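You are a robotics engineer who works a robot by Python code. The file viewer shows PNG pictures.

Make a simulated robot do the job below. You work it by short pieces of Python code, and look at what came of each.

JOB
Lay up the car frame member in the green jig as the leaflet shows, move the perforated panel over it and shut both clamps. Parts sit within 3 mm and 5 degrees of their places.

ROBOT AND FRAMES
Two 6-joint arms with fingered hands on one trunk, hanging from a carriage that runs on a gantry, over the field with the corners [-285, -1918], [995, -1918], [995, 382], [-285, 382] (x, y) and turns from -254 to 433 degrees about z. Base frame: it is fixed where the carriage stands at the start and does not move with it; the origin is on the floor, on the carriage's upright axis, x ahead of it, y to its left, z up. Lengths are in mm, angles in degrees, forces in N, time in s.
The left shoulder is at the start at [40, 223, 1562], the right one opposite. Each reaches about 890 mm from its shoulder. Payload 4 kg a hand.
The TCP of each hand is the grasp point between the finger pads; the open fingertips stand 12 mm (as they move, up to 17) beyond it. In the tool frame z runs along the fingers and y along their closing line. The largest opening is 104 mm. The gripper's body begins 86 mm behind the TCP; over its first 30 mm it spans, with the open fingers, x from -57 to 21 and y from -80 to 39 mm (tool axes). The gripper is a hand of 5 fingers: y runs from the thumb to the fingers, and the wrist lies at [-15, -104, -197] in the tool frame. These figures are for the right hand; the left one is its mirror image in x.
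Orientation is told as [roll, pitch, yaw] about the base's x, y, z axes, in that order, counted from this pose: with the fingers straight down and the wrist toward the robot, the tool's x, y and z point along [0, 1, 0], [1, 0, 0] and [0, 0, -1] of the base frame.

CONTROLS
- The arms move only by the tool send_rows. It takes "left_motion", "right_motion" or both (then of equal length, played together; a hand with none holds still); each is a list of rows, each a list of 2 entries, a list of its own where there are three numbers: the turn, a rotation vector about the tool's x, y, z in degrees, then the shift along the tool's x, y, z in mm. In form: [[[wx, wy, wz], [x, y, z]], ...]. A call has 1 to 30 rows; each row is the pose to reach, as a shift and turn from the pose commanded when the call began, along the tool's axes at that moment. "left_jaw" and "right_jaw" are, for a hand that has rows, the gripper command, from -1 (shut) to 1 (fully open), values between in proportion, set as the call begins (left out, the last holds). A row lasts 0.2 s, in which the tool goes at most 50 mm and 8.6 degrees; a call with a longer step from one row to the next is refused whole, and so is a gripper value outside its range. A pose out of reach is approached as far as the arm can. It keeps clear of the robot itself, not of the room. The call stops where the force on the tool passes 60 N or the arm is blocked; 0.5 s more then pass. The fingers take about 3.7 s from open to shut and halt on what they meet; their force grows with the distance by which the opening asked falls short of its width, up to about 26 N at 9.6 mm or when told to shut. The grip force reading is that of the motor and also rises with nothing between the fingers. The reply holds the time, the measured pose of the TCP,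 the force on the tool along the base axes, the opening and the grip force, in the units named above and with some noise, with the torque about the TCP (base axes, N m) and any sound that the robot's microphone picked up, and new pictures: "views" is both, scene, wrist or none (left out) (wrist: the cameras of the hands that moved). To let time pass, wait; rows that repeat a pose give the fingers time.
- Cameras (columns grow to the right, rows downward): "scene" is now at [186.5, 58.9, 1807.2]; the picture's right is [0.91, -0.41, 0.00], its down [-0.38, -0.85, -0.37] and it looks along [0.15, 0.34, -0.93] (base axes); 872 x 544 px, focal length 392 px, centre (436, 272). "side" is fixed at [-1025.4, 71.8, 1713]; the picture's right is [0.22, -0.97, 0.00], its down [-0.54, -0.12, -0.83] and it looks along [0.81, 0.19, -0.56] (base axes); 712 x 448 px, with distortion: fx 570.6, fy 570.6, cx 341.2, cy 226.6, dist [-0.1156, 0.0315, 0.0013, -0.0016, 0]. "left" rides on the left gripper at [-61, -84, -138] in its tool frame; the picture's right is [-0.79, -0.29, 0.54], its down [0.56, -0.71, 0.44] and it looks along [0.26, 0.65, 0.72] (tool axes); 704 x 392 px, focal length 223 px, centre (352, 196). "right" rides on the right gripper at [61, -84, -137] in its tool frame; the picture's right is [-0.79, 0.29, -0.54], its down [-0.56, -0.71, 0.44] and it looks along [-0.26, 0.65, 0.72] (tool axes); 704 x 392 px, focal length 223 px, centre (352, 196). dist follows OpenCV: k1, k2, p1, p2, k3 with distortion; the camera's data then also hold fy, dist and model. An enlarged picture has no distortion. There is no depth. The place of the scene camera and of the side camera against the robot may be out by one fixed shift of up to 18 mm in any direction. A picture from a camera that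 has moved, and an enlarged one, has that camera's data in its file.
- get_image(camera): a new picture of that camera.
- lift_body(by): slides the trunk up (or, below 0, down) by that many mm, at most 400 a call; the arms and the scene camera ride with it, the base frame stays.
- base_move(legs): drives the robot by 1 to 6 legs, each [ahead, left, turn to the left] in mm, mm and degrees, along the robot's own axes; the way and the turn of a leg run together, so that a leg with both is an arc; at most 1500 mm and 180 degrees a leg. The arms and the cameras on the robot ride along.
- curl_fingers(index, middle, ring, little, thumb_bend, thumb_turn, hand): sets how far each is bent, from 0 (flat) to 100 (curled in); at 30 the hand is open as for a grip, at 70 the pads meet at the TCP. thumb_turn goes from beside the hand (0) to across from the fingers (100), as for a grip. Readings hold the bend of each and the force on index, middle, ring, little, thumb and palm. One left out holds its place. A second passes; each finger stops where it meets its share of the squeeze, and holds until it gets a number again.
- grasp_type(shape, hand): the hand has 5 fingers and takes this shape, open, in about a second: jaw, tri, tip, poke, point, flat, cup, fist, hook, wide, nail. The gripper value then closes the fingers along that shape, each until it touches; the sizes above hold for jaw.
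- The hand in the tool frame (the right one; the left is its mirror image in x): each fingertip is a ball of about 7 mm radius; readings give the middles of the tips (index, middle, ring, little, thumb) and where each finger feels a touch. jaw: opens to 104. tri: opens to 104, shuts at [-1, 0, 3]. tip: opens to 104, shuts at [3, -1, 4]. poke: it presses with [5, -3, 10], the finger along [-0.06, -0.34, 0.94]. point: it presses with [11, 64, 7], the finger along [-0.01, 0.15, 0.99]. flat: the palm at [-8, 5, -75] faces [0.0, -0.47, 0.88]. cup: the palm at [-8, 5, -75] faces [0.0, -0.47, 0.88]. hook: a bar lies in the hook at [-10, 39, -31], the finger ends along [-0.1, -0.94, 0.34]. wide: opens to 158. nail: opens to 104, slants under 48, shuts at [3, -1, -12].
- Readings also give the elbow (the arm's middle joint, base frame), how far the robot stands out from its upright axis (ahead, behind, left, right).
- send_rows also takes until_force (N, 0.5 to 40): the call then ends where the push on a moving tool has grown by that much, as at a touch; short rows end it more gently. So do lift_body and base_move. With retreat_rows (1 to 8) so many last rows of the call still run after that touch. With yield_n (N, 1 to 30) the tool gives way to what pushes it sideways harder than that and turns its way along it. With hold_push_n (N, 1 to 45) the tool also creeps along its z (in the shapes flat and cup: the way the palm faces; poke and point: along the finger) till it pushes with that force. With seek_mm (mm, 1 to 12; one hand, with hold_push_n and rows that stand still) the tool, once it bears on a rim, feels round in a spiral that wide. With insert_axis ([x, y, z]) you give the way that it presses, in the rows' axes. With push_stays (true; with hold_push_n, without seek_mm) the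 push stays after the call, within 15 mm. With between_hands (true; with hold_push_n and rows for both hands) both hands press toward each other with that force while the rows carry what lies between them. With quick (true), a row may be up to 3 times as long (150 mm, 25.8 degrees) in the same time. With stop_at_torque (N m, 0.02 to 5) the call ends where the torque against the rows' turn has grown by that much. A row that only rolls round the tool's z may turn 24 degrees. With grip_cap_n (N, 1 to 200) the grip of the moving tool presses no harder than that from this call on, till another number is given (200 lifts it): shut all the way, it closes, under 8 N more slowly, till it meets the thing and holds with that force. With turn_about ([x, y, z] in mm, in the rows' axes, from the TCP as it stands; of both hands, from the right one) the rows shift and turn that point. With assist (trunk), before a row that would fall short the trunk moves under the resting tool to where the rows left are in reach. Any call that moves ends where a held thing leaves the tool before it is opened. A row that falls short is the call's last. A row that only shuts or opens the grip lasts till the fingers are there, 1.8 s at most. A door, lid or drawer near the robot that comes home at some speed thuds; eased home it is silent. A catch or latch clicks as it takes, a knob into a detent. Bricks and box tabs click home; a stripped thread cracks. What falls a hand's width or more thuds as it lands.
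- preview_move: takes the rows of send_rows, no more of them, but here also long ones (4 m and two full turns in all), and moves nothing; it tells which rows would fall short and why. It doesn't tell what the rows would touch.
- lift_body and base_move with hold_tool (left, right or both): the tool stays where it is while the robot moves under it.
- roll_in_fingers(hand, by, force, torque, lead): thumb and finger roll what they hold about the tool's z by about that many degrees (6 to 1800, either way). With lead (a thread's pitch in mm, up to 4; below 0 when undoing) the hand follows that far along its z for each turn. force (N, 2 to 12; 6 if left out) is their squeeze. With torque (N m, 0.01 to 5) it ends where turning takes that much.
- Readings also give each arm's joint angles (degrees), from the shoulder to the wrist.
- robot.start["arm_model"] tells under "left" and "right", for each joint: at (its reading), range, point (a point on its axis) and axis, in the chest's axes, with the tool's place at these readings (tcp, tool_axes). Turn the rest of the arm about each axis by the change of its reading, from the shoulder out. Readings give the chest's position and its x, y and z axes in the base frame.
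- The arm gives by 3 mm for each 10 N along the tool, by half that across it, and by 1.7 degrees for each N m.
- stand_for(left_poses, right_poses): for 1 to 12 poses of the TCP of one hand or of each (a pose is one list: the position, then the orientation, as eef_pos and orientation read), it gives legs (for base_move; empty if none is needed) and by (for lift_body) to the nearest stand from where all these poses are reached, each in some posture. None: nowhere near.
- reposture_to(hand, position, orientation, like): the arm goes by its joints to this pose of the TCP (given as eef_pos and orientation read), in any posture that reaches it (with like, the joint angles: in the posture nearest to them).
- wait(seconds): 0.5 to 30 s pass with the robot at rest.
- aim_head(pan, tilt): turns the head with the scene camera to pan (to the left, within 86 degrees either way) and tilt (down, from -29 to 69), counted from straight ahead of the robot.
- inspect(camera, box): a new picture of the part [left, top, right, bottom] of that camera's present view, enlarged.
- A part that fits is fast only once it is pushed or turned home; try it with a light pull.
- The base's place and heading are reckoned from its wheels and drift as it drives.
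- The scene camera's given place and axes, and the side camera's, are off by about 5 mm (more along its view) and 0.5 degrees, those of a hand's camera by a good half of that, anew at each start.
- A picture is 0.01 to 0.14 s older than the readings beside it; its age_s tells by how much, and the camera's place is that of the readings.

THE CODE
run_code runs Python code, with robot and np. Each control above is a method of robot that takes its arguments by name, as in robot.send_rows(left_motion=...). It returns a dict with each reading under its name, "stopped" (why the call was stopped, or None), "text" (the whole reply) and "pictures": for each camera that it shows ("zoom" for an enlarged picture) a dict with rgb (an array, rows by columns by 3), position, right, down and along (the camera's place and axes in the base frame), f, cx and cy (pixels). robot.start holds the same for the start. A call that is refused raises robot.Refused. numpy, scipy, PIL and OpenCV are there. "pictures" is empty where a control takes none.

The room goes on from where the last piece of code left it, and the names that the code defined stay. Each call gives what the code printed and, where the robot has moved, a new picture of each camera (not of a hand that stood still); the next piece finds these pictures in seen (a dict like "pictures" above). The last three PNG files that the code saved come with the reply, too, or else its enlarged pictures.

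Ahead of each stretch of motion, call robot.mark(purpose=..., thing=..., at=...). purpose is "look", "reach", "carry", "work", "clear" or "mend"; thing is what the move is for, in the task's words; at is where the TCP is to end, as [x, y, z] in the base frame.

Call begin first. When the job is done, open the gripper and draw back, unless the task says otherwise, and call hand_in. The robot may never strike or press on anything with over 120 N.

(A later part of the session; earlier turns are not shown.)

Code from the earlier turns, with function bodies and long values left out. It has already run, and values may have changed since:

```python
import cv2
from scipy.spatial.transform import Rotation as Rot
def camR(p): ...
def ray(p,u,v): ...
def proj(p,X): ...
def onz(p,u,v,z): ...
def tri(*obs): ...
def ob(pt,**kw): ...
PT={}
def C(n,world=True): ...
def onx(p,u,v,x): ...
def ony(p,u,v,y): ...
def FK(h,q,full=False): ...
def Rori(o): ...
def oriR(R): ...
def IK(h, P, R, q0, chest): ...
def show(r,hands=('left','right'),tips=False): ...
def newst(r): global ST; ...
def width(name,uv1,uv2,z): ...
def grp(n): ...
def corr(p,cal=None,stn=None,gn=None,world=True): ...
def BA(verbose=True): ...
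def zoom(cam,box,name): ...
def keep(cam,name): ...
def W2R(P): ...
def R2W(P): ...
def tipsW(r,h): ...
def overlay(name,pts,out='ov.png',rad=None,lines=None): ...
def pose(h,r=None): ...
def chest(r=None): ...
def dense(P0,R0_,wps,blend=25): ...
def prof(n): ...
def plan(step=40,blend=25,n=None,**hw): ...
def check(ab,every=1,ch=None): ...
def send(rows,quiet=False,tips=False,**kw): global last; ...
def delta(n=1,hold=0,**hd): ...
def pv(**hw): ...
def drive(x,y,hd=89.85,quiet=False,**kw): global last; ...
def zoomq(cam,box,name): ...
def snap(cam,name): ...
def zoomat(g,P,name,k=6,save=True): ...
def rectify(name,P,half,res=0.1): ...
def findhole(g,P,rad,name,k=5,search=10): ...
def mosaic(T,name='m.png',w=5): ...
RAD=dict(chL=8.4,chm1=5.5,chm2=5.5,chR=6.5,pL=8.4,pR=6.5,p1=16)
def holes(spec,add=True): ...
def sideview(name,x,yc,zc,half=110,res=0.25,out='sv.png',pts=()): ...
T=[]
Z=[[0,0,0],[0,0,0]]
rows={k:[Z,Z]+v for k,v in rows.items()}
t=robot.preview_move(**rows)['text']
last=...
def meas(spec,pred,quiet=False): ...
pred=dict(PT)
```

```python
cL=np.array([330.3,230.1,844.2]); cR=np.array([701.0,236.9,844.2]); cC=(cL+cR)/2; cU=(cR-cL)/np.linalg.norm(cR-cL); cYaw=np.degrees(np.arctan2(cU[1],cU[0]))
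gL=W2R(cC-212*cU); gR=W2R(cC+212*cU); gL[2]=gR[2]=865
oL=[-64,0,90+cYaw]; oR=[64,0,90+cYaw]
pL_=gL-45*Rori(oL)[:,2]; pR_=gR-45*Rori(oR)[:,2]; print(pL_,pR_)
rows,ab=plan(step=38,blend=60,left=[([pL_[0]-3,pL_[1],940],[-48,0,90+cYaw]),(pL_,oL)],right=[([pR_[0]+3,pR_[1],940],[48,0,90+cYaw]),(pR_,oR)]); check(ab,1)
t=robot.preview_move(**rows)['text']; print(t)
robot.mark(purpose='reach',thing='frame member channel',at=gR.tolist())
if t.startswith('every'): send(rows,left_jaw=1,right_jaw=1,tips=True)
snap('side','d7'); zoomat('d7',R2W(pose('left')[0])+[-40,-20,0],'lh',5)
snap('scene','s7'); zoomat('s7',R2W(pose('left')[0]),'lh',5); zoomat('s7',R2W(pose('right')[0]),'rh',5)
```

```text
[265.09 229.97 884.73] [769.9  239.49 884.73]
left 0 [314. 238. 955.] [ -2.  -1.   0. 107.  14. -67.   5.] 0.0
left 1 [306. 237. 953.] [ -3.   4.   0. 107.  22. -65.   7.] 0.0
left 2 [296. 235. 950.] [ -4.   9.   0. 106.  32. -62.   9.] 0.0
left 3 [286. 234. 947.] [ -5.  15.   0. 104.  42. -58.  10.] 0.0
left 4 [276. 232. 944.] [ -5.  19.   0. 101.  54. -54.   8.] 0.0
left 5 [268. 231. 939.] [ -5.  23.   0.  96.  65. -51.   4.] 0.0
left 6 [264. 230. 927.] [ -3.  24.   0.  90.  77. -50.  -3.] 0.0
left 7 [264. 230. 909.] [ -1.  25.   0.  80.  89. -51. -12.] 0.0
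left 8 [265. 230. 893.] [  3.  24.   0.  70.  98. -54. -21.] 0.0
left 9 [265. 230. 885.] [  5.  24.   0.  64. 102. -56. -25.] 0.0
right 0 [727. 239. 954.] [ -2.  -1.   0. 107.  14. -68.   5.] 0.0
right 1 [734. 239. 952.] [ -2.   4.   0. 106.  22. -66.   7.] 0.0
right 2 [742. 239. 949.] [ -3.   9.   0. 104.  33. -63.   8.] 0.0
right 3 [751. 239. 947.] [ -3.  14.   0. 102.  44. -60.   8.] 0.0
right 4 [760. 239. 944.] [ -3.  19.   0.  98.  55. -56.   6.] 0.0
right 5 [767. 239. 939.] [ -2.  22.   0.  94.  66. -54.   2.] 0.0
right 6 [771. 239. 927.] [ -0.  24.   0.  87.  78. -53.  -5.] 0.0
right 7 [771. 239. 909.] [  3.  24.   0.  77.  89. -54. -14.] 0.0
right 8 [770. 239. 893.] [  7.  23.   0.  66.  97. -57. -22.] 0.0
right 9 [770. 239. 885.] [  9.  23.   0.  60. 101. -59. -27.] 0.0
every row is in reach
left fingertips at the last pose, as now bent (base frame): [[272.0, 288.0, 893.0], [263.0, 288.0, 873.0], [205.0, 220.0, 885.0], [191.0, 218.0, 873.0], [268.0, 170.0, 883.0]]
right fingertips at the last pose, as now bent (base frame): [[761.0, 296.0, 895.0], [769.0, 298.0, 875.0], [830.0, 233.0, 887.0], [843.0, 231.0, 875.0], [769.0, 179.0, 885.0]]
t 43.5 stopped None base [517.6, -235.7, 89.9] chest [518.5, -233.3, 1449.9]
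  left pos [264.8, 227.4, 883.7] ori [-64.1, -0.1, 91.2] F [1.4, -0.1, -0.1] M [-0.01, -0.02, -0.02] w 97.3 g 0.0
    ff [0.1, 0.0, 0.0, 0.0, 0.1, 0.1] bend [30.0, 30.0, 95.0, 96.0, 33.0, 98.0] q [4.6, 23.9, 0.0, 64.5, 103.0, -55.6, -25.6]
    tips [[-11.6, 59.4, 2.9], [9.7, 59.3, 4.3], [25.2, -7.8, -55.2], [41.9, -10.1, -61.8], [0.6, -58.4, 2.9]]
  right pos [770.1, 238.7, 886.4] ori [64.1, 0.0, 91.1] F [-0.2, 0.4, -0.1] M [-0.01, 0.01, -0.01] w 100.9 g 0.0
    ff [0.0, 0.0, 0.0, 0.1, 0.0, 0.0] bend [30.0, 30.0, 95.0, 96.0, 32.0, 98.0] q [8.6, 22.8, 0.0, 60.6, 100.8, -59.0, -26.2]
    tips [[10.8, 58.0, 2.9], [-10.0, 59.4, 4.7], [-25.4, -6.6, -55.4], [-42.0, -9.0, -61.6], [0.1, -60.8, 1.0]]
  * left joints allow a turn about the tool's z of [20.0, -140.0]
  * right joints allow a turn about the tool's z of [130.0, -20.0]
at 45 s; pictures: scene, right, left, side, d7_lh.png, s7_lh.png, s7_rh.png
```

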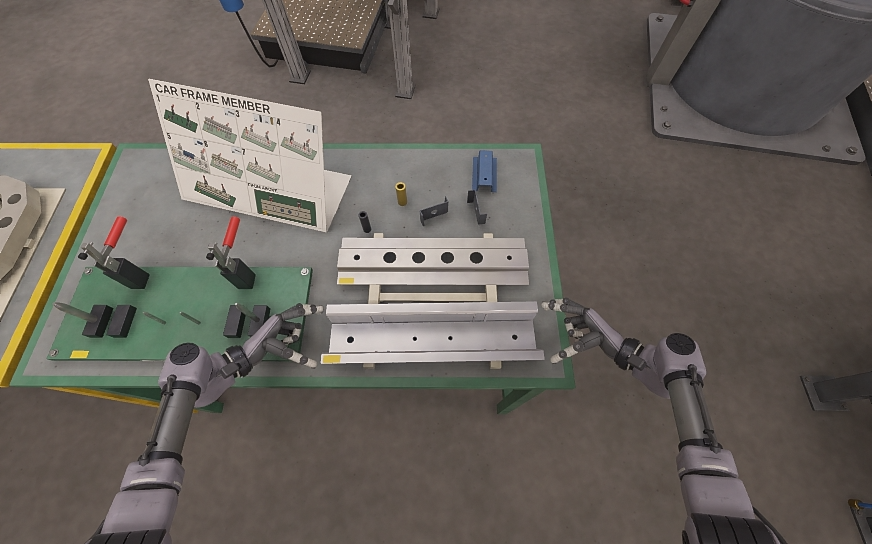

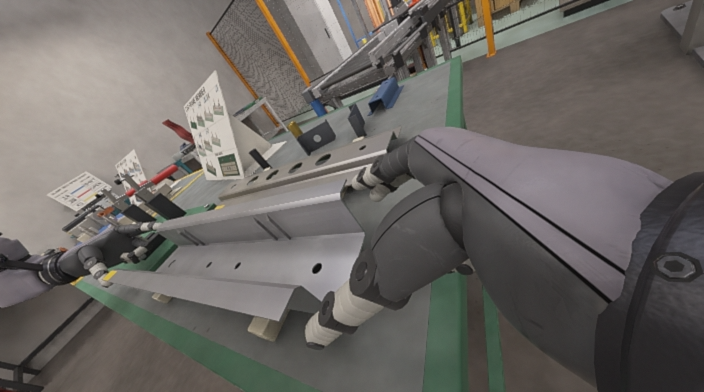

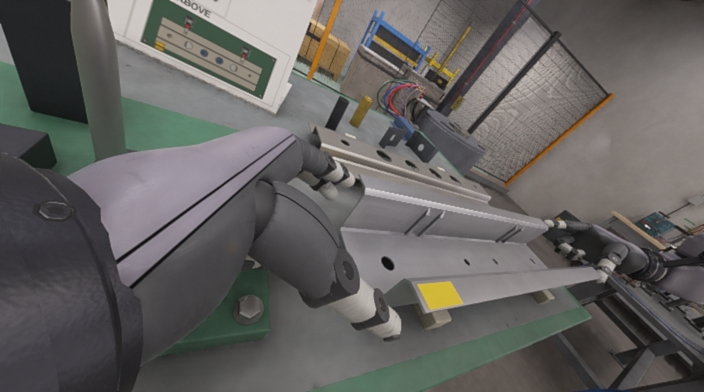

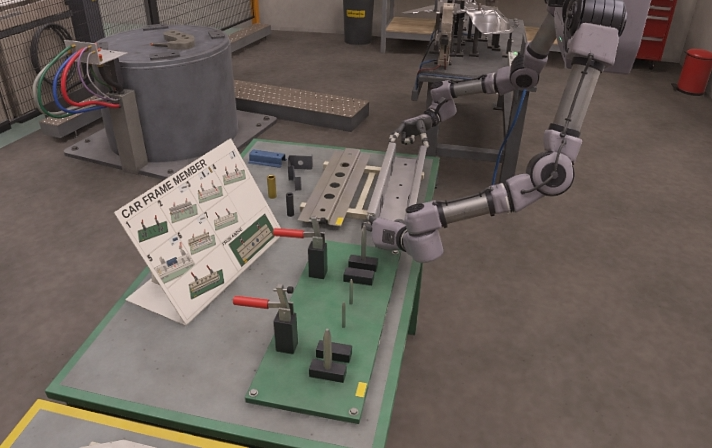

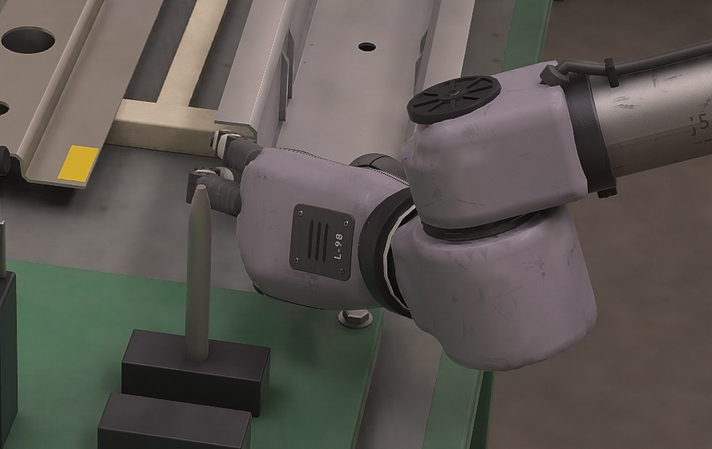

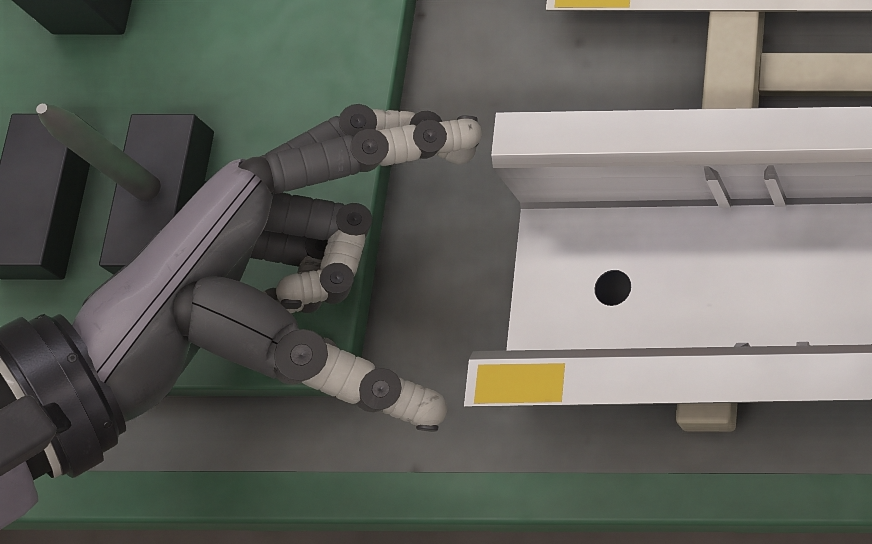

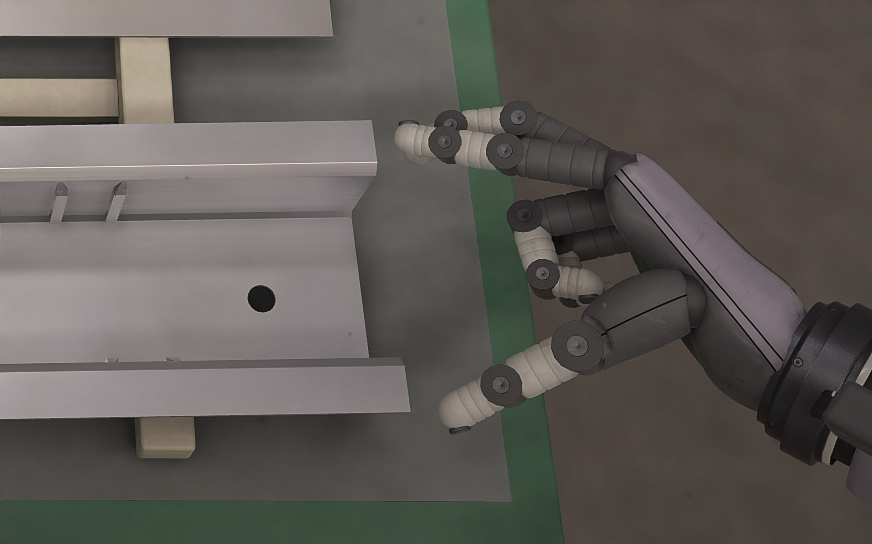

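```python
print('wrist bottom',onx(C('d7_lh'),520,370,50),onx(C('d7_lh'),520,370,80))
rows,ab=plan(step=15,left=[(gL+[0,-1.5,0],oL)],right=[(gR+[0,-1.5,0],oR)])
t=robot.preview_move(**rows)['text']; print(t)
if t.startswith('every'): send(rows,until_force=5,tips=True)
snap('scene','s8'); zoomat('s8',R2W(pose('left')[0]),'lh',6); zoomat('s8',R2W(pose('right')[0]),'rh',6)
```

```text
wrist bottom [ 50.   105.75 931.35] [ 80.   106.76 909.1 ]
every row is in reach
left fingertips at the last pose, as now bent (base frame): [[313.0, 290.0, 874.0], [304.0, 290.0, 855.0], [245.0, 222.0, 866.0], [232.0, 220.0, 855.0], [309.0, 172.0, 865.0]]
right fingertips at the last pose, as now bent (base frame): [[720.0, 295.0, 873.0], [728.0, 296.0, 854.0], [790.0, 231.0, 865.0], [803.0, 230.0, 854.0], [729.0, 177.0, 864.0]]
t 49.3 stopped None base [517.6, -235.7, 89.9] chest [518.3, -233.1, 1449.9]
  left pos [305.3, 229.4, 865.3] ori [-64.4, 0.2, 90.9] F [-1.8, -0.1, -1.5] M [-0.07, -0.11, 0.1] w 96.5 g 0.0
    ff [2.8, 0.1, 0.0, 0.1, 0.0, 0.0] bend [31.0, 30.0, 95.0, 96.0, 33.0, 98.0] q [5.6, 18.8, 0.0, 62.7, 98.9, -54.2, -26.9]
    tips [[-11.7, 57.9, 2.9], [9.7, 59.3, 4.3], [25.2, -7.8, -55.2], [41.9, -10.1, -61.8], [0.6, -58.4, 2.9]]
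  right pos [729.4, 238.2, 864.4] ori [64.2, -0.1, 91.1] F [0.1, 1.9, 0.3] M [-0.01, 0.04, -0.04] w 99.9 g 0.2
    ff [1.5, 0.0, 0.1, 0.0, 0.0, 0.0] bend [29.0, 30.0, 95.0, 96.0, 32.0, 98.0] q [9.2, 17.9, 0.0, 58.1, 97.9, -56.9, -28.9]
    tips [[10.7, 59.5, 2.7], [-10.0, 59.4, 4.7], [-25.4, -6.6, -55.4], [-42.0, -9.0, -61.6], [0.2, -59.8, 2.2]]
  * left_touch [[-17.0, 47.8, -31.3], None, None, None, None]
  * right_touch [[11.5, 43.9, -23.8], None, None, None, None]
  * left joints allow a turn about the tool's z of [20.0, -130.0]
  * right joints allow a turn about the tool's z of [130.0, -10.0]
at 50 s; pictures: scene, right, left, side, s8_lh.png, s8_rh.png
```

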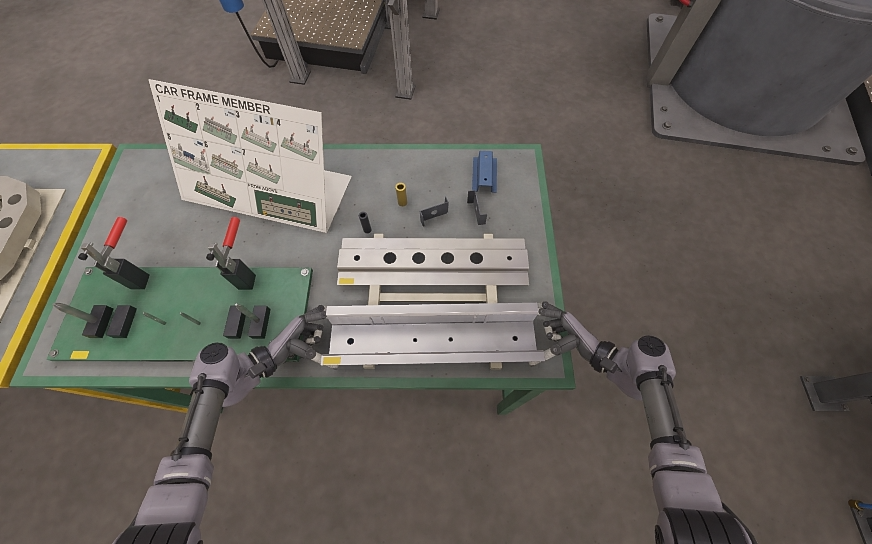

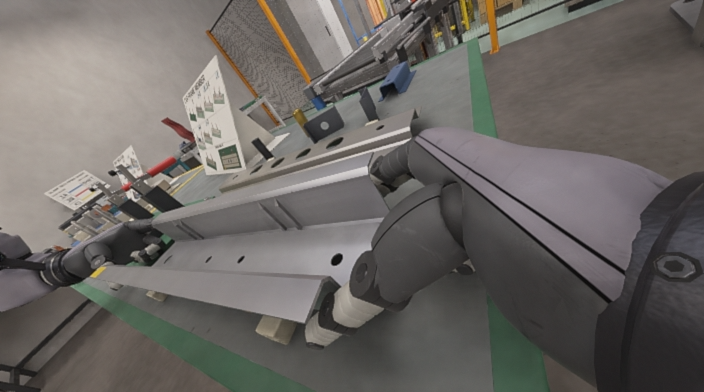

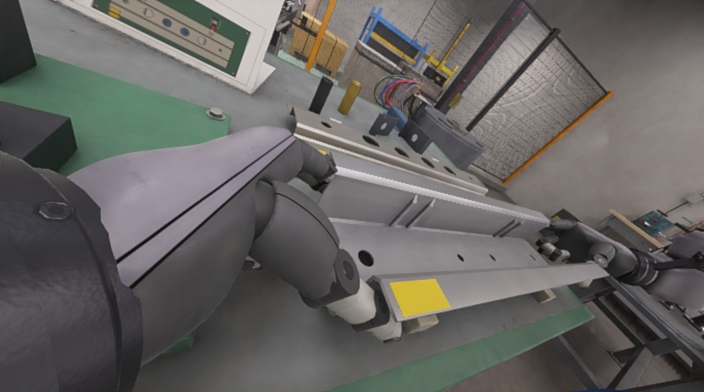

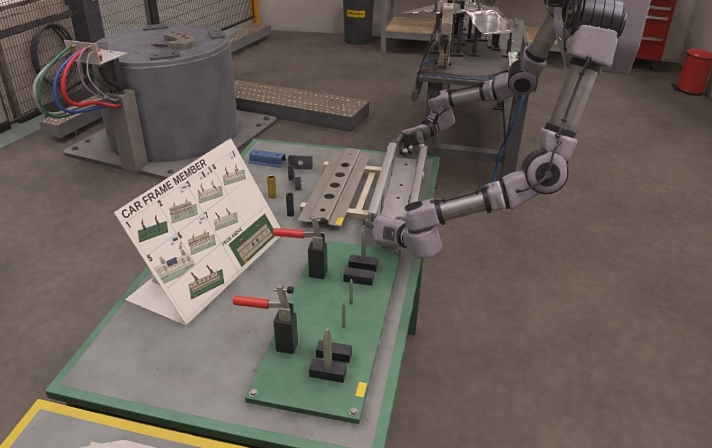

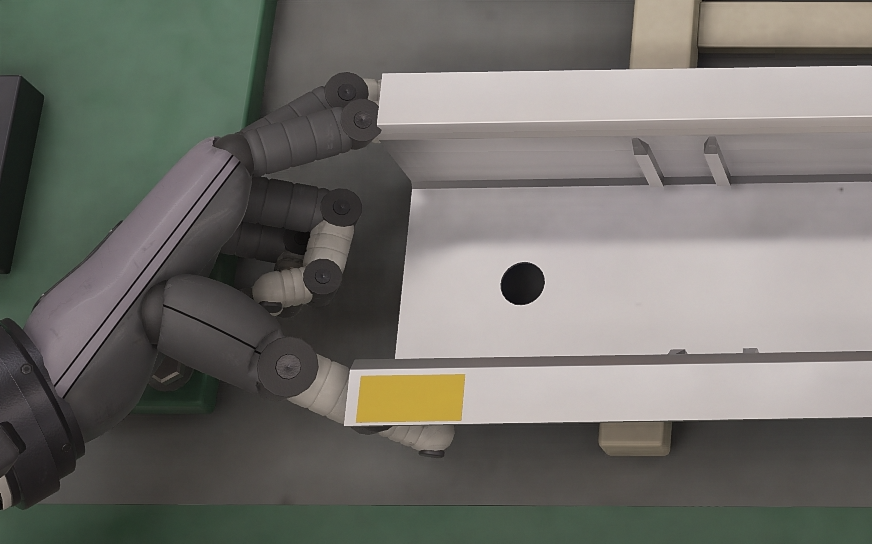

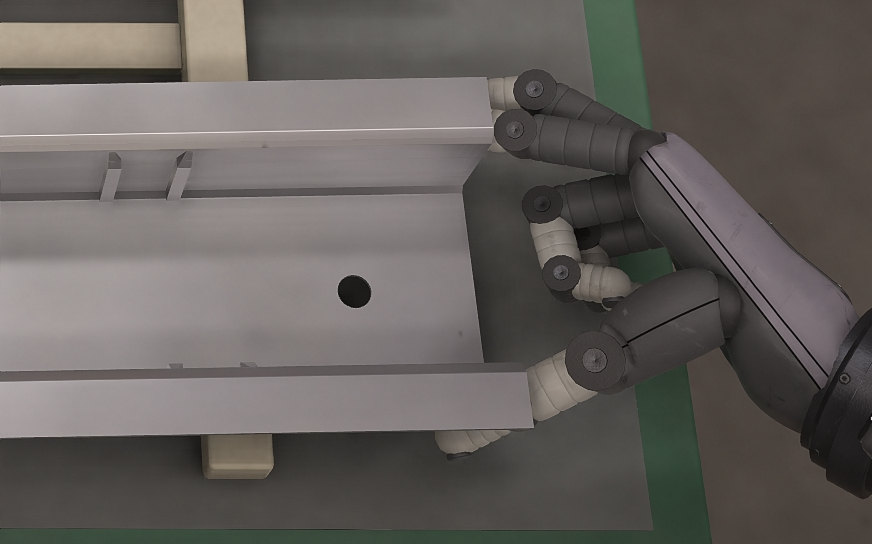

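```python
rows=delta(n=2,hold=3,left=[-1,2,0],right=[1,2,0])
send(rows,left_jaw=-1,right_jaw=-1,tips=True)
snap('scene','s9'); zoomat('s9',R2W(pose('left')[0]),'lh',6); zoomat('s9',R2W(pose('right')[0]),'rh',6)
```

```text
t 51.4 stopped None base [517.7, -235.8, 89.9] chest [518.5, -233.2, 1449.9]
  left pos [305.0, 233.3, 864.8] ori [-64.3, 0.0, 90.8] F [-2.8, 0.7, 0.9] M [0.01, 0.01, 0.0] w 95.6 g 22.5
    ff [2.2, 2.2, 0.1, 0.0, 4.4, 0.0] bend [32.0, 41.0, 95.0, 96.0, 28.0, 97.0] q [6.3, 18.8, 0.0, 61.8, 99.0, -54.5, -27.4]
    tips [[-11.5, 56.2, 4.1], [9.6, 44.1, 3.8], [26.3, -7.9, -55.3], [41.9, -10.1, -61.8], [0.6, -60.7, 1.2]]
  right pos [730.4, 240.2, 866.2] ori [64.2, -0.1, 91.1] F [1.2, -2.2, 2.0] M [-0.03, 0.0, -0.13] w 90.1 g 26.1
    ff [18.4, 11.8, 0.0, 0.0, 31.3, 0.0] bend [33.0, 41.0, 97.0, 98.0, 33.0, 98.0] q [9.3, 18.0, 0.0, 58.1, 97.9, -57.0, -28.7]
    tips [[9.3, 52.4, 6.1], [-10.0, 45.2, 4.4], [-26.5, -6.6, -58.2], [-42.0, -9.1, -63.5], [-0.2, -52.7, 4.3]]
  * left_mean force [-1.18, -0.12, 1.48]
  * left_touch [[-12.1, 38.9, -27.1], [9.6, 39.0, 3.9], None, None, [-2.9, -45.2, -22.8]]
  * right_mean force [1.11, 0.98, 0.73]
  * right_touch [[11.2, 40.9, -21.8], [-9.9, 40.6, 3.9], None, None, [1.8, -42.8, -18.5]]
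  * left joints allow a turn about the tool's z of [20.0, -130.0]
  * right joints allow a turn about the tool's z of [130.0, -10.0]
at 51 s; pictures: scene, right, left, side, s9_lh.png, s9_rh.png
```

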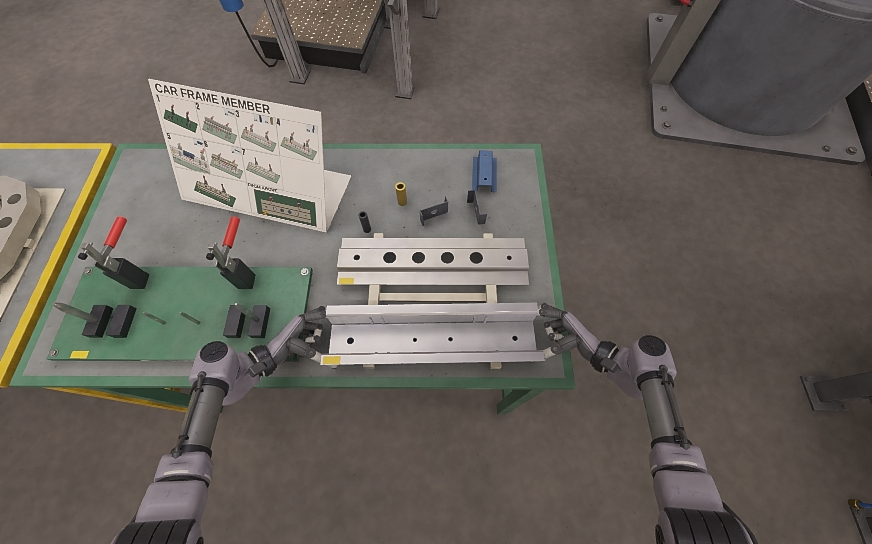

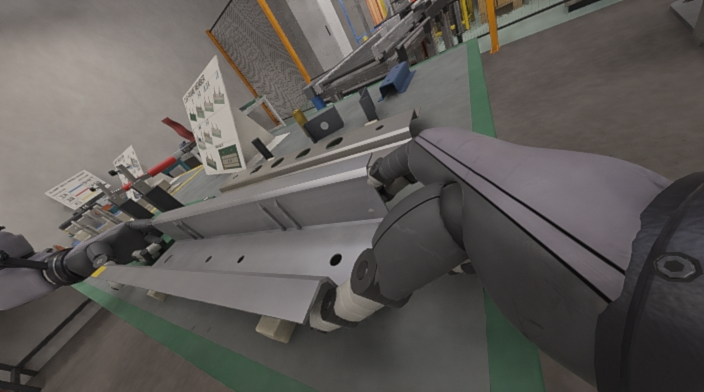

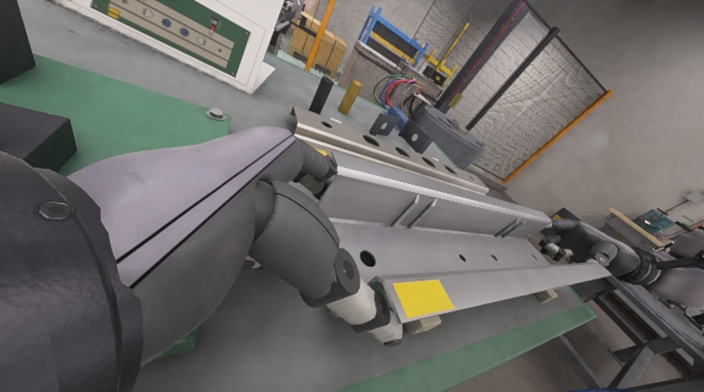

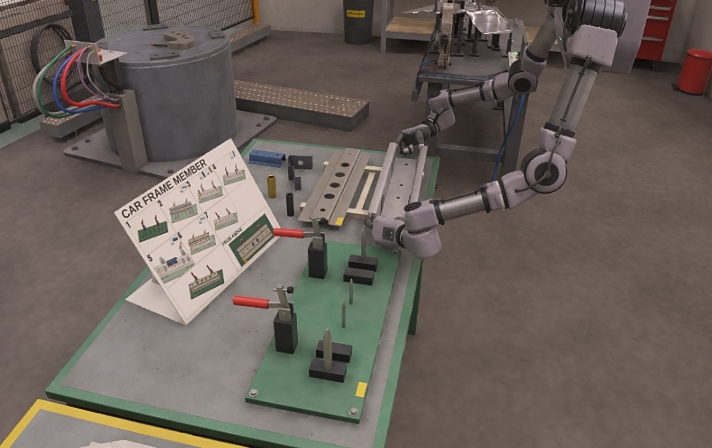

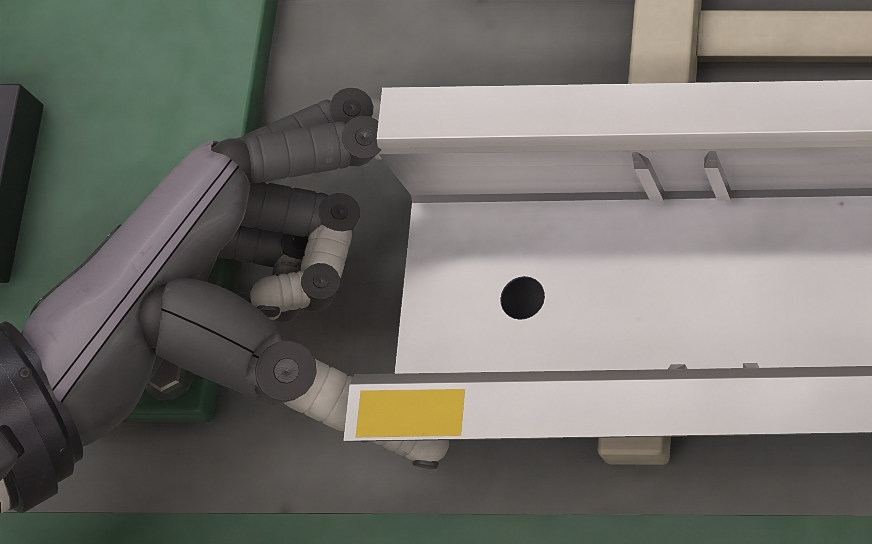

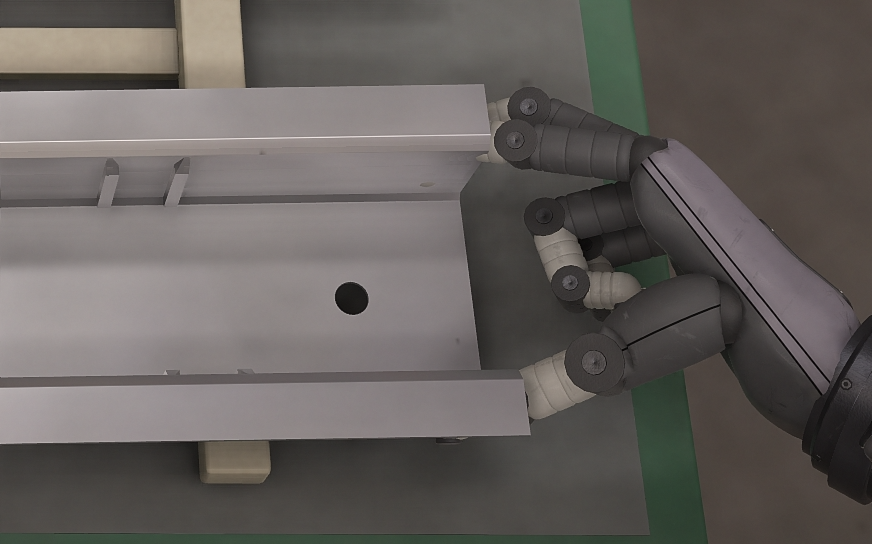

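```python
robot.mark(purpose='carry',thing='frame member channel',at=[150,272,884])
rows=delta(n=4,left=[0,0,16],right=[0,0,16])
send(rows,tips=True)
```

```text
t 52.7 stopped None base [517.6, -235.7, 89.9] chest [519.7, -232.2, 1450.1]
  left pos [304.9, 231.3, 879.6] ori [-64.4, 0.0, 90.9] F [-2.2, -1.2, -7.9] M [0.07, -0.17, 0.04] w 86.6 g 25.9
    ff [18.2, 13.3, 0.0, 0.0, 31.6, 0.0] bend [36.0, 42.0, 100.0, 100.0, 35.0, 99.0] q [3.9, 19.6, 0.0, 67.8, 97.6, -53.5, -22.8]
    tips [[-10.9, 49.1, 5.2], [9.6, 44.1, 3.8], [27.8, -6.5, -64.5], [42.6, -7.8, -69.5], [1.0, -51.9, 2.8]]
  right pos [731.8, 237.7, 878.1] ori [64.4, -0.2, 90.8] F [1.4, 0.4, -8.5] M [0.01, 0.17, -0.17] w 88.8 g 25.9
    ff [19.5, 13.0, 0.0, 0.0, 31.1, 0.0] bend [35.0, 42.0, 100.0, 100.0, 33.0, 99.0] q [6.8, 18.6, 0.0, 64.4, 96.5, -55.9, -24.1]
    tips [[10.2, 50.9, 4.6], [-9.5, 44.3, 3.6], [-27.0, -5.1, -66.1], [-42.8, -8.0, -69.8], [-1.7, -51.6, 3.9]]
  * left_touch [[-10.8, 40.6, -25.9], [10.4, 39.5, 3.7], None, None, [-1.0, -44.8, -21.6]]
  * right_touch [[11.7, 40.1, -21.2], [-10.6, 39.3, 3.8], None, None, [1.2, -44.8, -17.6]]
  * left joints allow a turn about the tool's z of [20.0, -140.0]
  * right joints allow a turn about the tool's z of [130.0, -20.0]
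at 53 s; pictures: scene, right, left, side
```

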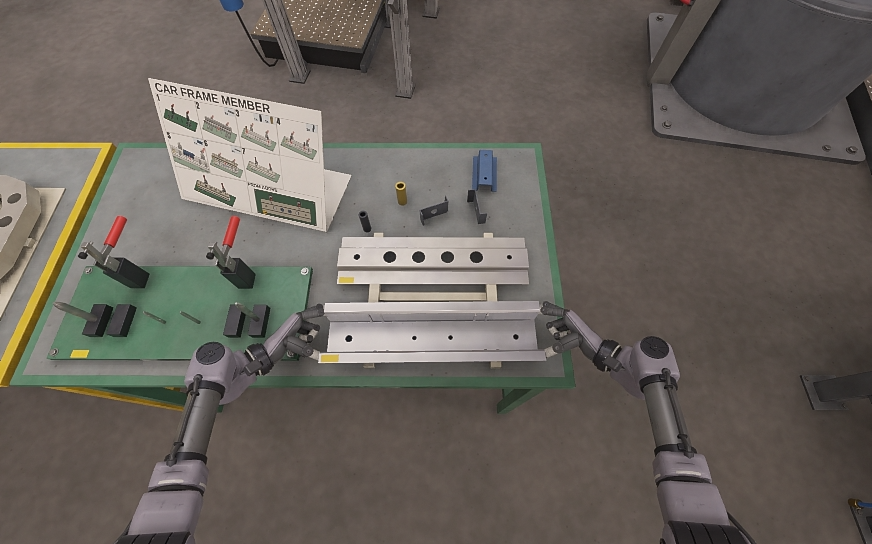

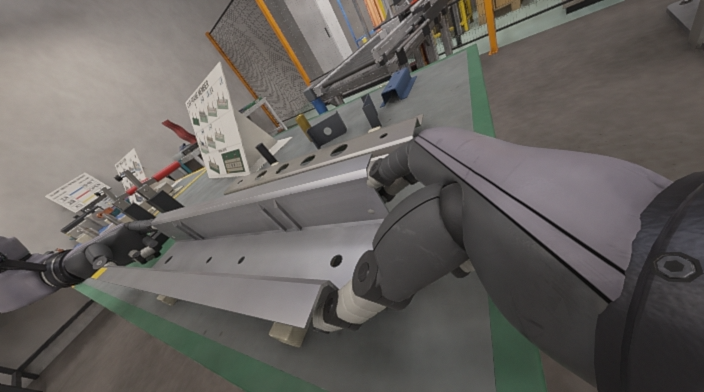

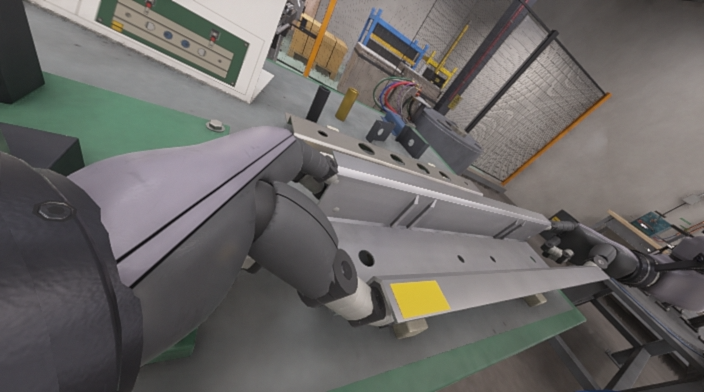

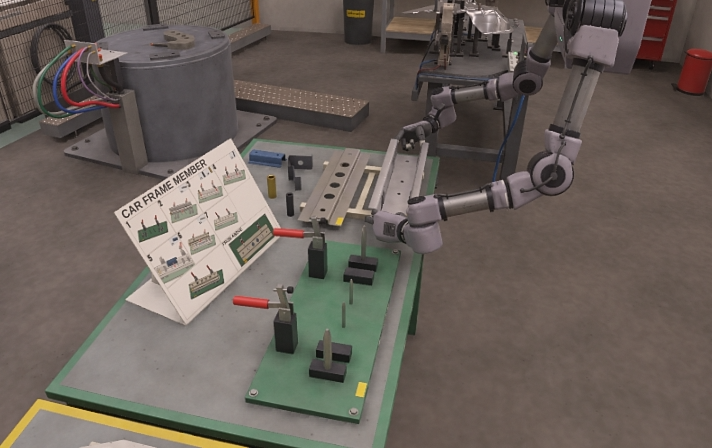

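```python
print('neighbour part',[onz(C('s1'),u,v,z).round(0) for u,v,z in [(95,225,830),(50,300,830),(15,358,830),(22,355,825),(115,206,825)]])
def rigid(d,w=(0,0,0),c=None,n=None,step=30,hold=0,ease=True):
    d=np.array(d,float); w=np.radians(np.array(w,float))
    c=(pose('left')[0]+pose('right')[0])/2 if c is None else np.array(c,float)
    if n is None:
        n=1
        while np.linalg.norm(d)*(prof(n)[1] if ease else 1/n)>step: n+=1
    ts=prof(n)[0] if ease else np.arange(1,n+1)/n; out={}
    for h in('left','right'):
        P,R=pose(h); rows=[]
        for t in ts:
            Q=Rot.from_rotvec(w*t).as_matrix()@(P-c)+c+d*t
            rows.append([np.degrees(R.T@w*t).tolist(),(R.T@(Q-P)).tolist()])
        out[h+'_motion']=rows+[rows[-1]]*hold
    return out
robot.mark(purpose='carry',thing='frame member channel',at=[150,273,1016])
rows=rigid([0,0,137],[0,0,-1.1],step=26); t=robot.preview_move(**rows)['text']; print(t)
if t.startswith('every'):
    send(rows,tips=True)
    if last['stopped'] is None and last['left_finger forces'][4]>20 and last['right_finger forces'][4]>20:
        c=chest(); drive(c[0]-580,c[1]+38,hd=c[3])
```

```text
neighbour part [array([-539.,  587.,  830.]), array([-559.,  348.,  830.]), array([-574.,  190.,  830.]), array([-565.,  199.,  825.]), array([-512.,  660.,  825.])]
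every row is in reach
left fingertips at the last pose, as now bent (base frame): [[315.0, 286.0, 1025.0], [305.0, 281.0, 1008.0], [236.0, 231.0, 1023.0], [225.0, 229.0, 1011.0], [308.0, 185.0, 1016.0]]
right fingertips at the last pose, as now bent (base frame): [[720.0, 286.0, 1024.0], [729.0, 279.0, 1007.0], [800.0, 230.0, 1022.0], [810.0, 227.0, 1010.0], [727.0, 183.0, 1014.0]]
t 54.6 stopped None base [517.6, -235.7, 89.9] chest [519.6, -232.2, 1450.1]
  left pos [304.7, 236.1, 1019.5] ori [-64.4, 0.2, 89.7] F [-4.8, -0.3, -8.4] M [0.05, -0.18, 0.07] w 86.7 g 25.9
    ff [16.1, 13.7, 0.0, 0.0, 29.9, 0.0] bend [36.0, 41.0, 100.0, 100.0, 35.0, 98.0] q [-4.3, 27.6, 0.0, 101.0, 86.2, -51.4, 9.2]
    tips [[-10.2, 49.6, 5.0], [9.6, 44.1, 3.8], [27.0, -3.7, -64.8], [42.1, -7.3, -70.2], [-0.2, -51.6, 3.1]]
  right pos [729.4, 233.7, 1018.6] ori [63.8, 0.2, 89.8] F [4.1, -0.1, -8.8] M [-0.05, 0.14, -0.03] w 87.7 g 25.8
    ff [15.5, 13.7, 0.0, 0.0, 29.4, 0.1] bend [37.0, 41.0, 100.0, 100.0, 33.0, 99.0] q [-4.8, 26.2, 0.0, 102.2, 83.6, -51.3, 10.3]
    tips [[10.7, 47.7, 6.2], [-9.5, 44.3, 3.6], [-27.5, -3.5, -65.7], [-42.8, -7.3, -69.8], [-1.3, -51.0, 3.3]]
  * left_touch [[-10.9, 40.2, -26.4], [9.8, 40.4, 3.5], None, None, [-1.1, -43.9, -21.7]]
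  * right_touch [[10.6, 40.6, -23.4], [-10.2, 39.6, 4.8], None, None, [1.8, -43.9, -17.9]]
  * left joints allow a turn about the tool's z of [90.0, -100.0]
  * right joints allow a turn about the tool's z of [90.0, -90.0]
t 58.5 stopped None base [-60.0, -196.3, 90.2] chest [-61.1, -196.1, 1451.1]
  left pos [-279.3, 272.0, 1020.9] ori [-64.2, 0.1, 89.9] F [-5.3, -1.3, -8.3] M [0.1, -0.19, -0.08] w 88.4 g 25.7
    ff [14.5, 13.4, 0.1, 0.0, 29.5, 0.0] bend [36.0, 41.0, 100.0, 100.0, 33.0, 98.0] q [-4.3, 27.7, 0.0, 101.1, 86.1, -51.4, 9.2]
  right pos [147.5, 272.0, 1019.4] ori [64.0, 0.2, 89.9] F [4.7, 0.6, -7.3] M [-0.06, 0.09, -0.13] w 87.7 g 26.0
    ff [14.4, 13.4, 0.1, 0.1, 27.0, 0.0] bend [37.0, 41.0, 100.0, 100.0, 34.0, 99.0] q [-4.9, 26.2, 0.0, 102.3, 83.4, -51.2, 10.5]
  * left_touch [[-11.0, 40.1, -25.6], [9.5, 40.7, 4.9], None, None, [-1.1, -44.6, -21.0]]
  * right_touch [[10.7, 39.6, -22.4], [-10.3, 39.4, 5.1], None, None, [0.8, -43.7, -18.2]]
at 59 s; pictures: scene, right, left, side
```

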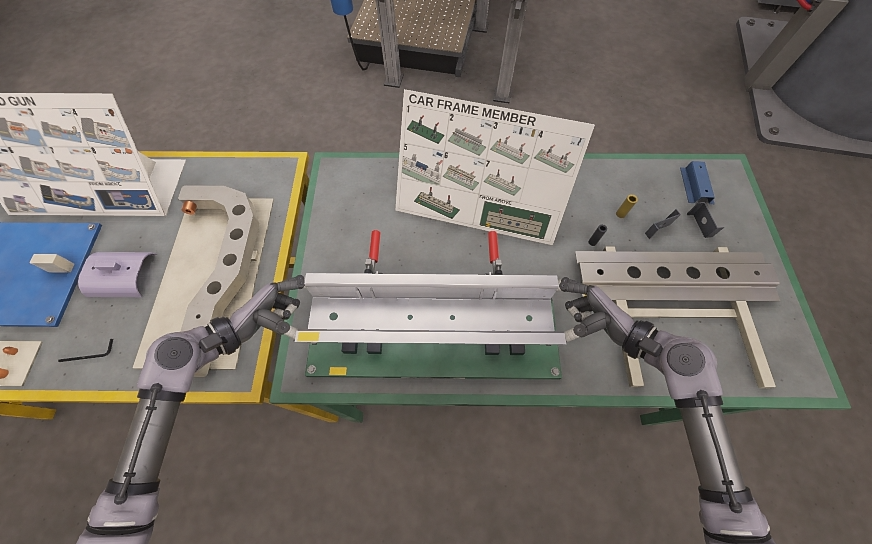

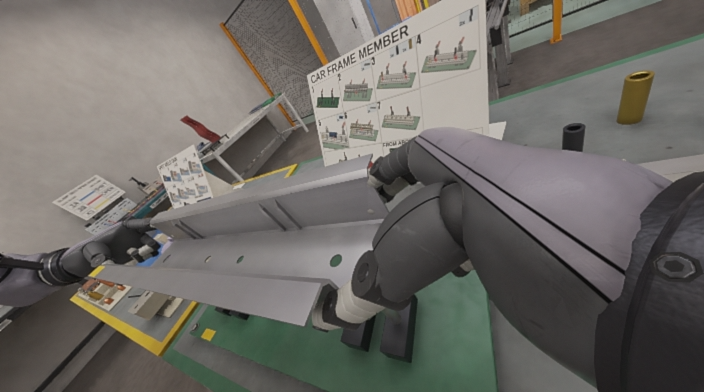

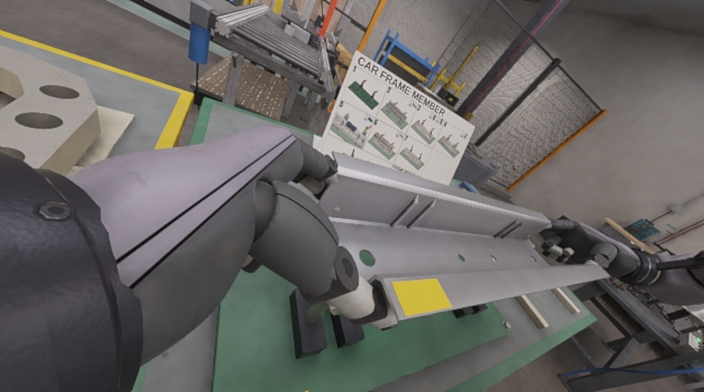

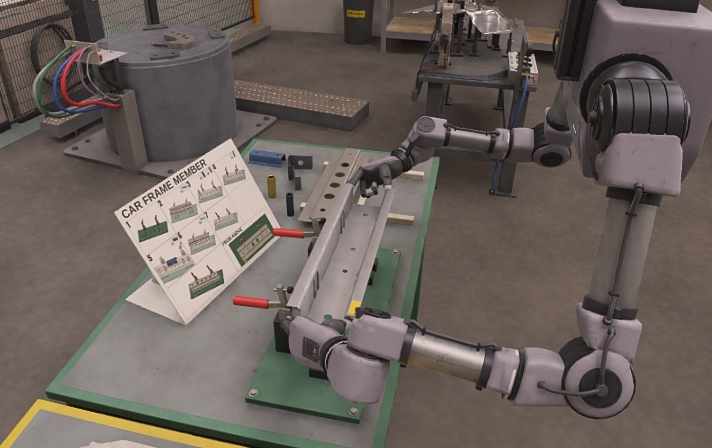

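```python
snap('scene','s10');snap('side','d10');snap('left','l10');snap('right','r10')
def patch(g,P,name,half=15,k=6):
    zoomat(g,P,name,k,save=False); im,xs,ys=rectify(g+'_'+name,P,half,half/150)
    im=np.ascontiguousarray(im); cv2.line(im,(150,140),(150,160),(255,0,0),1); cv2.line(im,(140,150),(160,150),(255,0,0),1); cv2.putText(im,g+' '+name,(4,14),0,.5,(255,255,0),1); return im
T=[patch(g,PT[n],n) for g,n in [('s10','boltFL'),('s10','boltFR'),('d10','boltFL'),('d10','boltBL'),('s10','gold'),('s10','black')]]
mosaic(T,'m2.png',3)
JC=(PT['pinL']+PT['pinR'])/2; JU=(PT['pinR']-PT['pinL']); JU[2]=0; JU/=np.linalg.norm(JU); JV=np.array([-JU[1],JU[0],0]); JYaw=np.degrees(np.arctan2(JU[1],JU[0])); print(JC,JYaw)
def J(a,b=0,z=0): return np.r_[(JC+a*JU+b*JV)[:2],z]
pred=dict(PT); pred.update(chL=J(-185,0,999),chm1=J(-40,0,999),chm2=J(40,0,999),chR=J(185,0,999))
M=meas({'s10':['chL','chm1','chm2','chR','pL','pR'],'d10':['chm1','chm2','chR']},pred)
for n in ['chm1','chm2','chR']: print(n,tri((C('s10_'+n),*M['s10',n][1]),(C('d10_'+n),*M['d10',n][1])),pred[n])
zoom('scene',[400,110,590,215],'s10_leaf')
```

```text
[-64.49 271.02 963.39] -0.08695819145165758
s10 chL [-252.1  268.   999. ] d [-2.63 -3.26] dia 16.5 score 0.98
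s10 chm1 [-107.2  267.6  999. ] d [-2.67 -3.51] dia 10.7 score 0.97
s10 chm2 [-27.3 267.3 999. ] d [-2.79 -3.63] dia 10.7 score 0.97
s10 chR [117.3 266.9 999. ] d [-3.19 -3.83] dia 12.6 score 0.96
s10 pL [330.5 430.  860.3] d [ 0.   -0.57] dia 16.6 score 0.97
s10 pR [700.6 429.6 860.1] d [ 0.1  -0.76] dia 12.8 score 0.97
d10 chm1 [-109.3  268.2  999. ] d [-4.81 -2.9 ] dia 10.8 score 0.96
d10 chm2 [-29.8 267.9 999. ] d [-5.28 -3.06] dia 10.8 score 0.96
d10 chR [114.2 267.5 999. ] d [-6.3  -3.26] dia 12.6 score 0.83
chm1 (array([-107.28,  268.4 ,  997.31]), [0.2, 0.2]) [-104.49  271.08  999.  ]
chm2 (array([-27.2 , 268.21, 997.04]), [0.2, 0.2]) [-24.49 270.96 999.  ]
chR (array([117.94, 267.94, 996.54]), [0.2, 0.2]) [120.51 270.74 999.  ]
at 59 s; pictures: m2.png, m.png, s10_leaf.png
```

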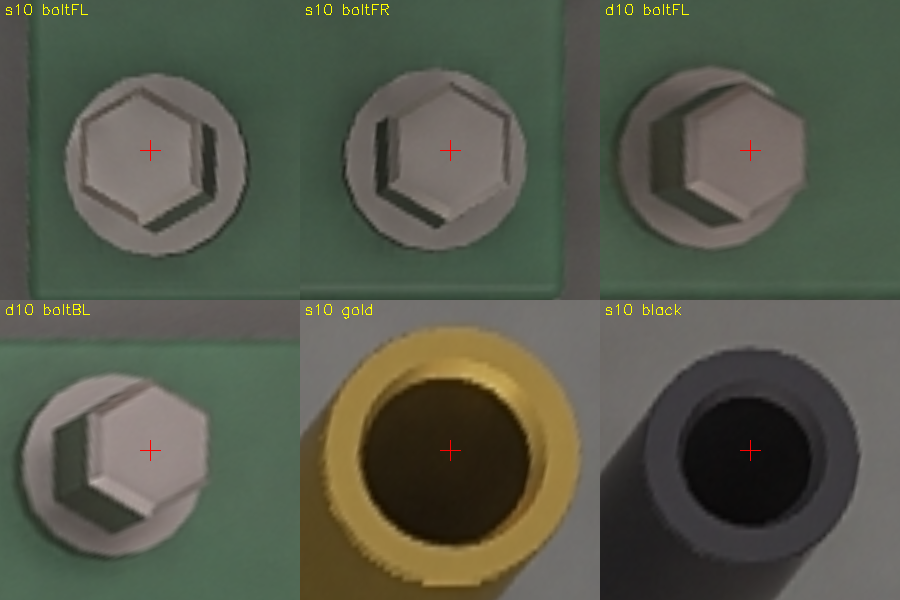

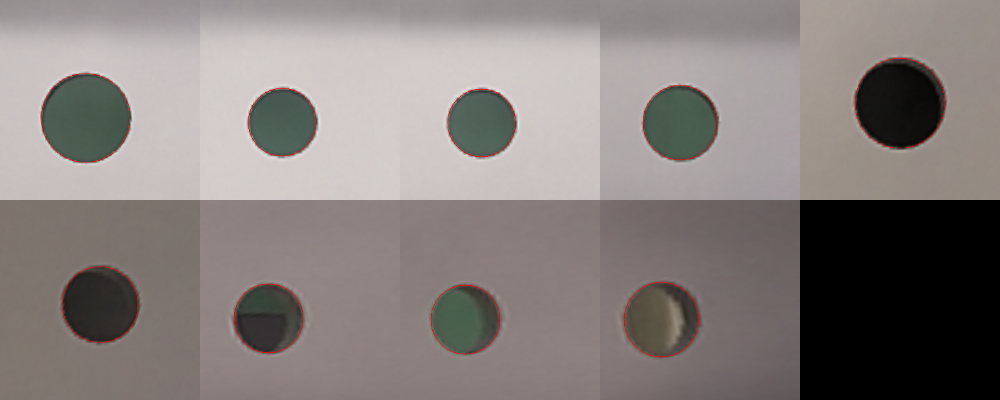

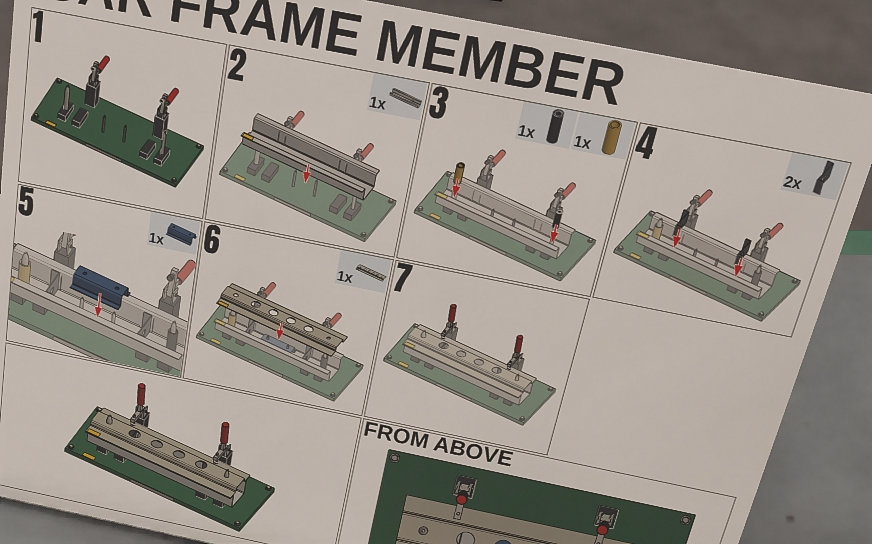

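```python
print('beam',tri((C('s10'),230,259),(C('s1'),52,261)),tri((C('s10'),218,287),(C('s1'),33,286)))
send(rigid([2.5,2.8,-29],step=12))
def chan(g,z,side=('chm1','chm2','chR'),scene=('chL','chm1','chm2','chR'),ref=('pL','pR')):
    snap('scene','s'+g);snap('side','d'+g)
    pred=dict(PT); pred.update(chL=J(-185,0,z),chm1=J(-40,0,z),chm2=J(40,0,z),chR=J(185,0,z))
    M=meas({'s'+g:list(scene)+list(ref),'d'+g:list(side)},pred)
    for n in side:
        if n in scene: X,e=tri((C('s'+g+'_'+n),*M['s'+g,n][1]),(C('d'+g+'_'+n),*M['d'+g,n][1])); print(n,X,X-pred[n],e)
    return M
M=chan('11',968.2)
```

```text
beam (array([-538.36,  438.08,  894.93]), [3.0, 3.0]) (array([-543.43,  362.82,  903.7 ]), [3.8, 3.8])
t 59.8 stopped None base [-60.1, -196.3, 90.2] chest [-61.1, -196.0, 1451.2]
  left pos [-276.6, 274.4, 992.4] ori [-64.2, 0.0, 89.9] F [-4.6, -0.4, -8.7] M [0.06, -0.21, -0.03] w 88.4 g 26.6
    ff [14.6, 13.4, 0.0, 0.0, 29.3, 0.1] bend [36.0, 41.0, 100.0, 100.0, 33.0, 98.0] q [-2.7, 24.9, 0.0, 95.2, 87.0, -52.2, 3.4]
  right pos [150.8, 274.7, 990.4] ori [64.0, 0.2, 89.9] F [4.1, 0.6, -7.8] M [-0.05, 0.07, -0.17] w 87.7 g 25.7
    ff [14.1, 13.3, 0.1, 0.0, 26.8, 0.0] bend [37.0, 41.0, 100.0, 100.0, 34.0, 99.0] q [-3.2, 24.6, 0.0, 95.9, 85.9, -51.7, 4.2]
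  * left_touch [[-11.5, 39.6, -25.5], [10.3, 39.4, 4.8], None, None, [-1.2, -43.9, -21.6]]
  * right_touch [[11.2, 40.1, -22.0], [-10.7, 40.2, 5.2], None, None, [0.6, -44.0, -17.8]]
  * left joints allow a turn about the tool's z of [70.0, -100.0]
  * right joints allow a turn about the tool's z of [100.0, -80.0]
s11 chL [-249.8  272.1  968.2] d [-0.28  0.77] dia 16.5 score 0.89
s11 chm1 [-104.4  271.8  968.2] d [0.1  0.72] dia 10.7 score 0.97
s11 chm2 [-24.3 271.6 968.2] d [0.21 0.66] dia 10.8 score 0.97
s11 chR [120.9 271.4 968.2] d [0.39 0.63] dia 12.6 score 0.91
s11 pL [330.4 430.  860.3] d [-0.13 -0.56] dia 16.6 score 0.97
s11 pR [700.5 429.6 860.1] d [-0.06 -0.77] dia 12.8 score 0.97
d11 chm1 [-103.2  272.4  968.2] d [1.25 1.31] dia 10.8 score 0.95
d11 chm2 [-23.3 272.3 968.2] d [1.15 1.32] dia 10.8 score 0.96
d11 chR [121.4 272.1 968.2] d [0.92 1.31] dia 12.6 score 0.87
chm1 [-104.33  271.86  969.  ] [0.16 0.78 0.8 ] [0.3, 0.3]
chm2 [-24.29 271.77 968.8 ] [0.2  0.81 0.6 ] [0.3, 0.3]
chR [120.88 271.64 968.45] [0.37 0.9  0.25] [0.3, 0.3]
at 60 s; pictures: scene, right, left, side, m.png
```

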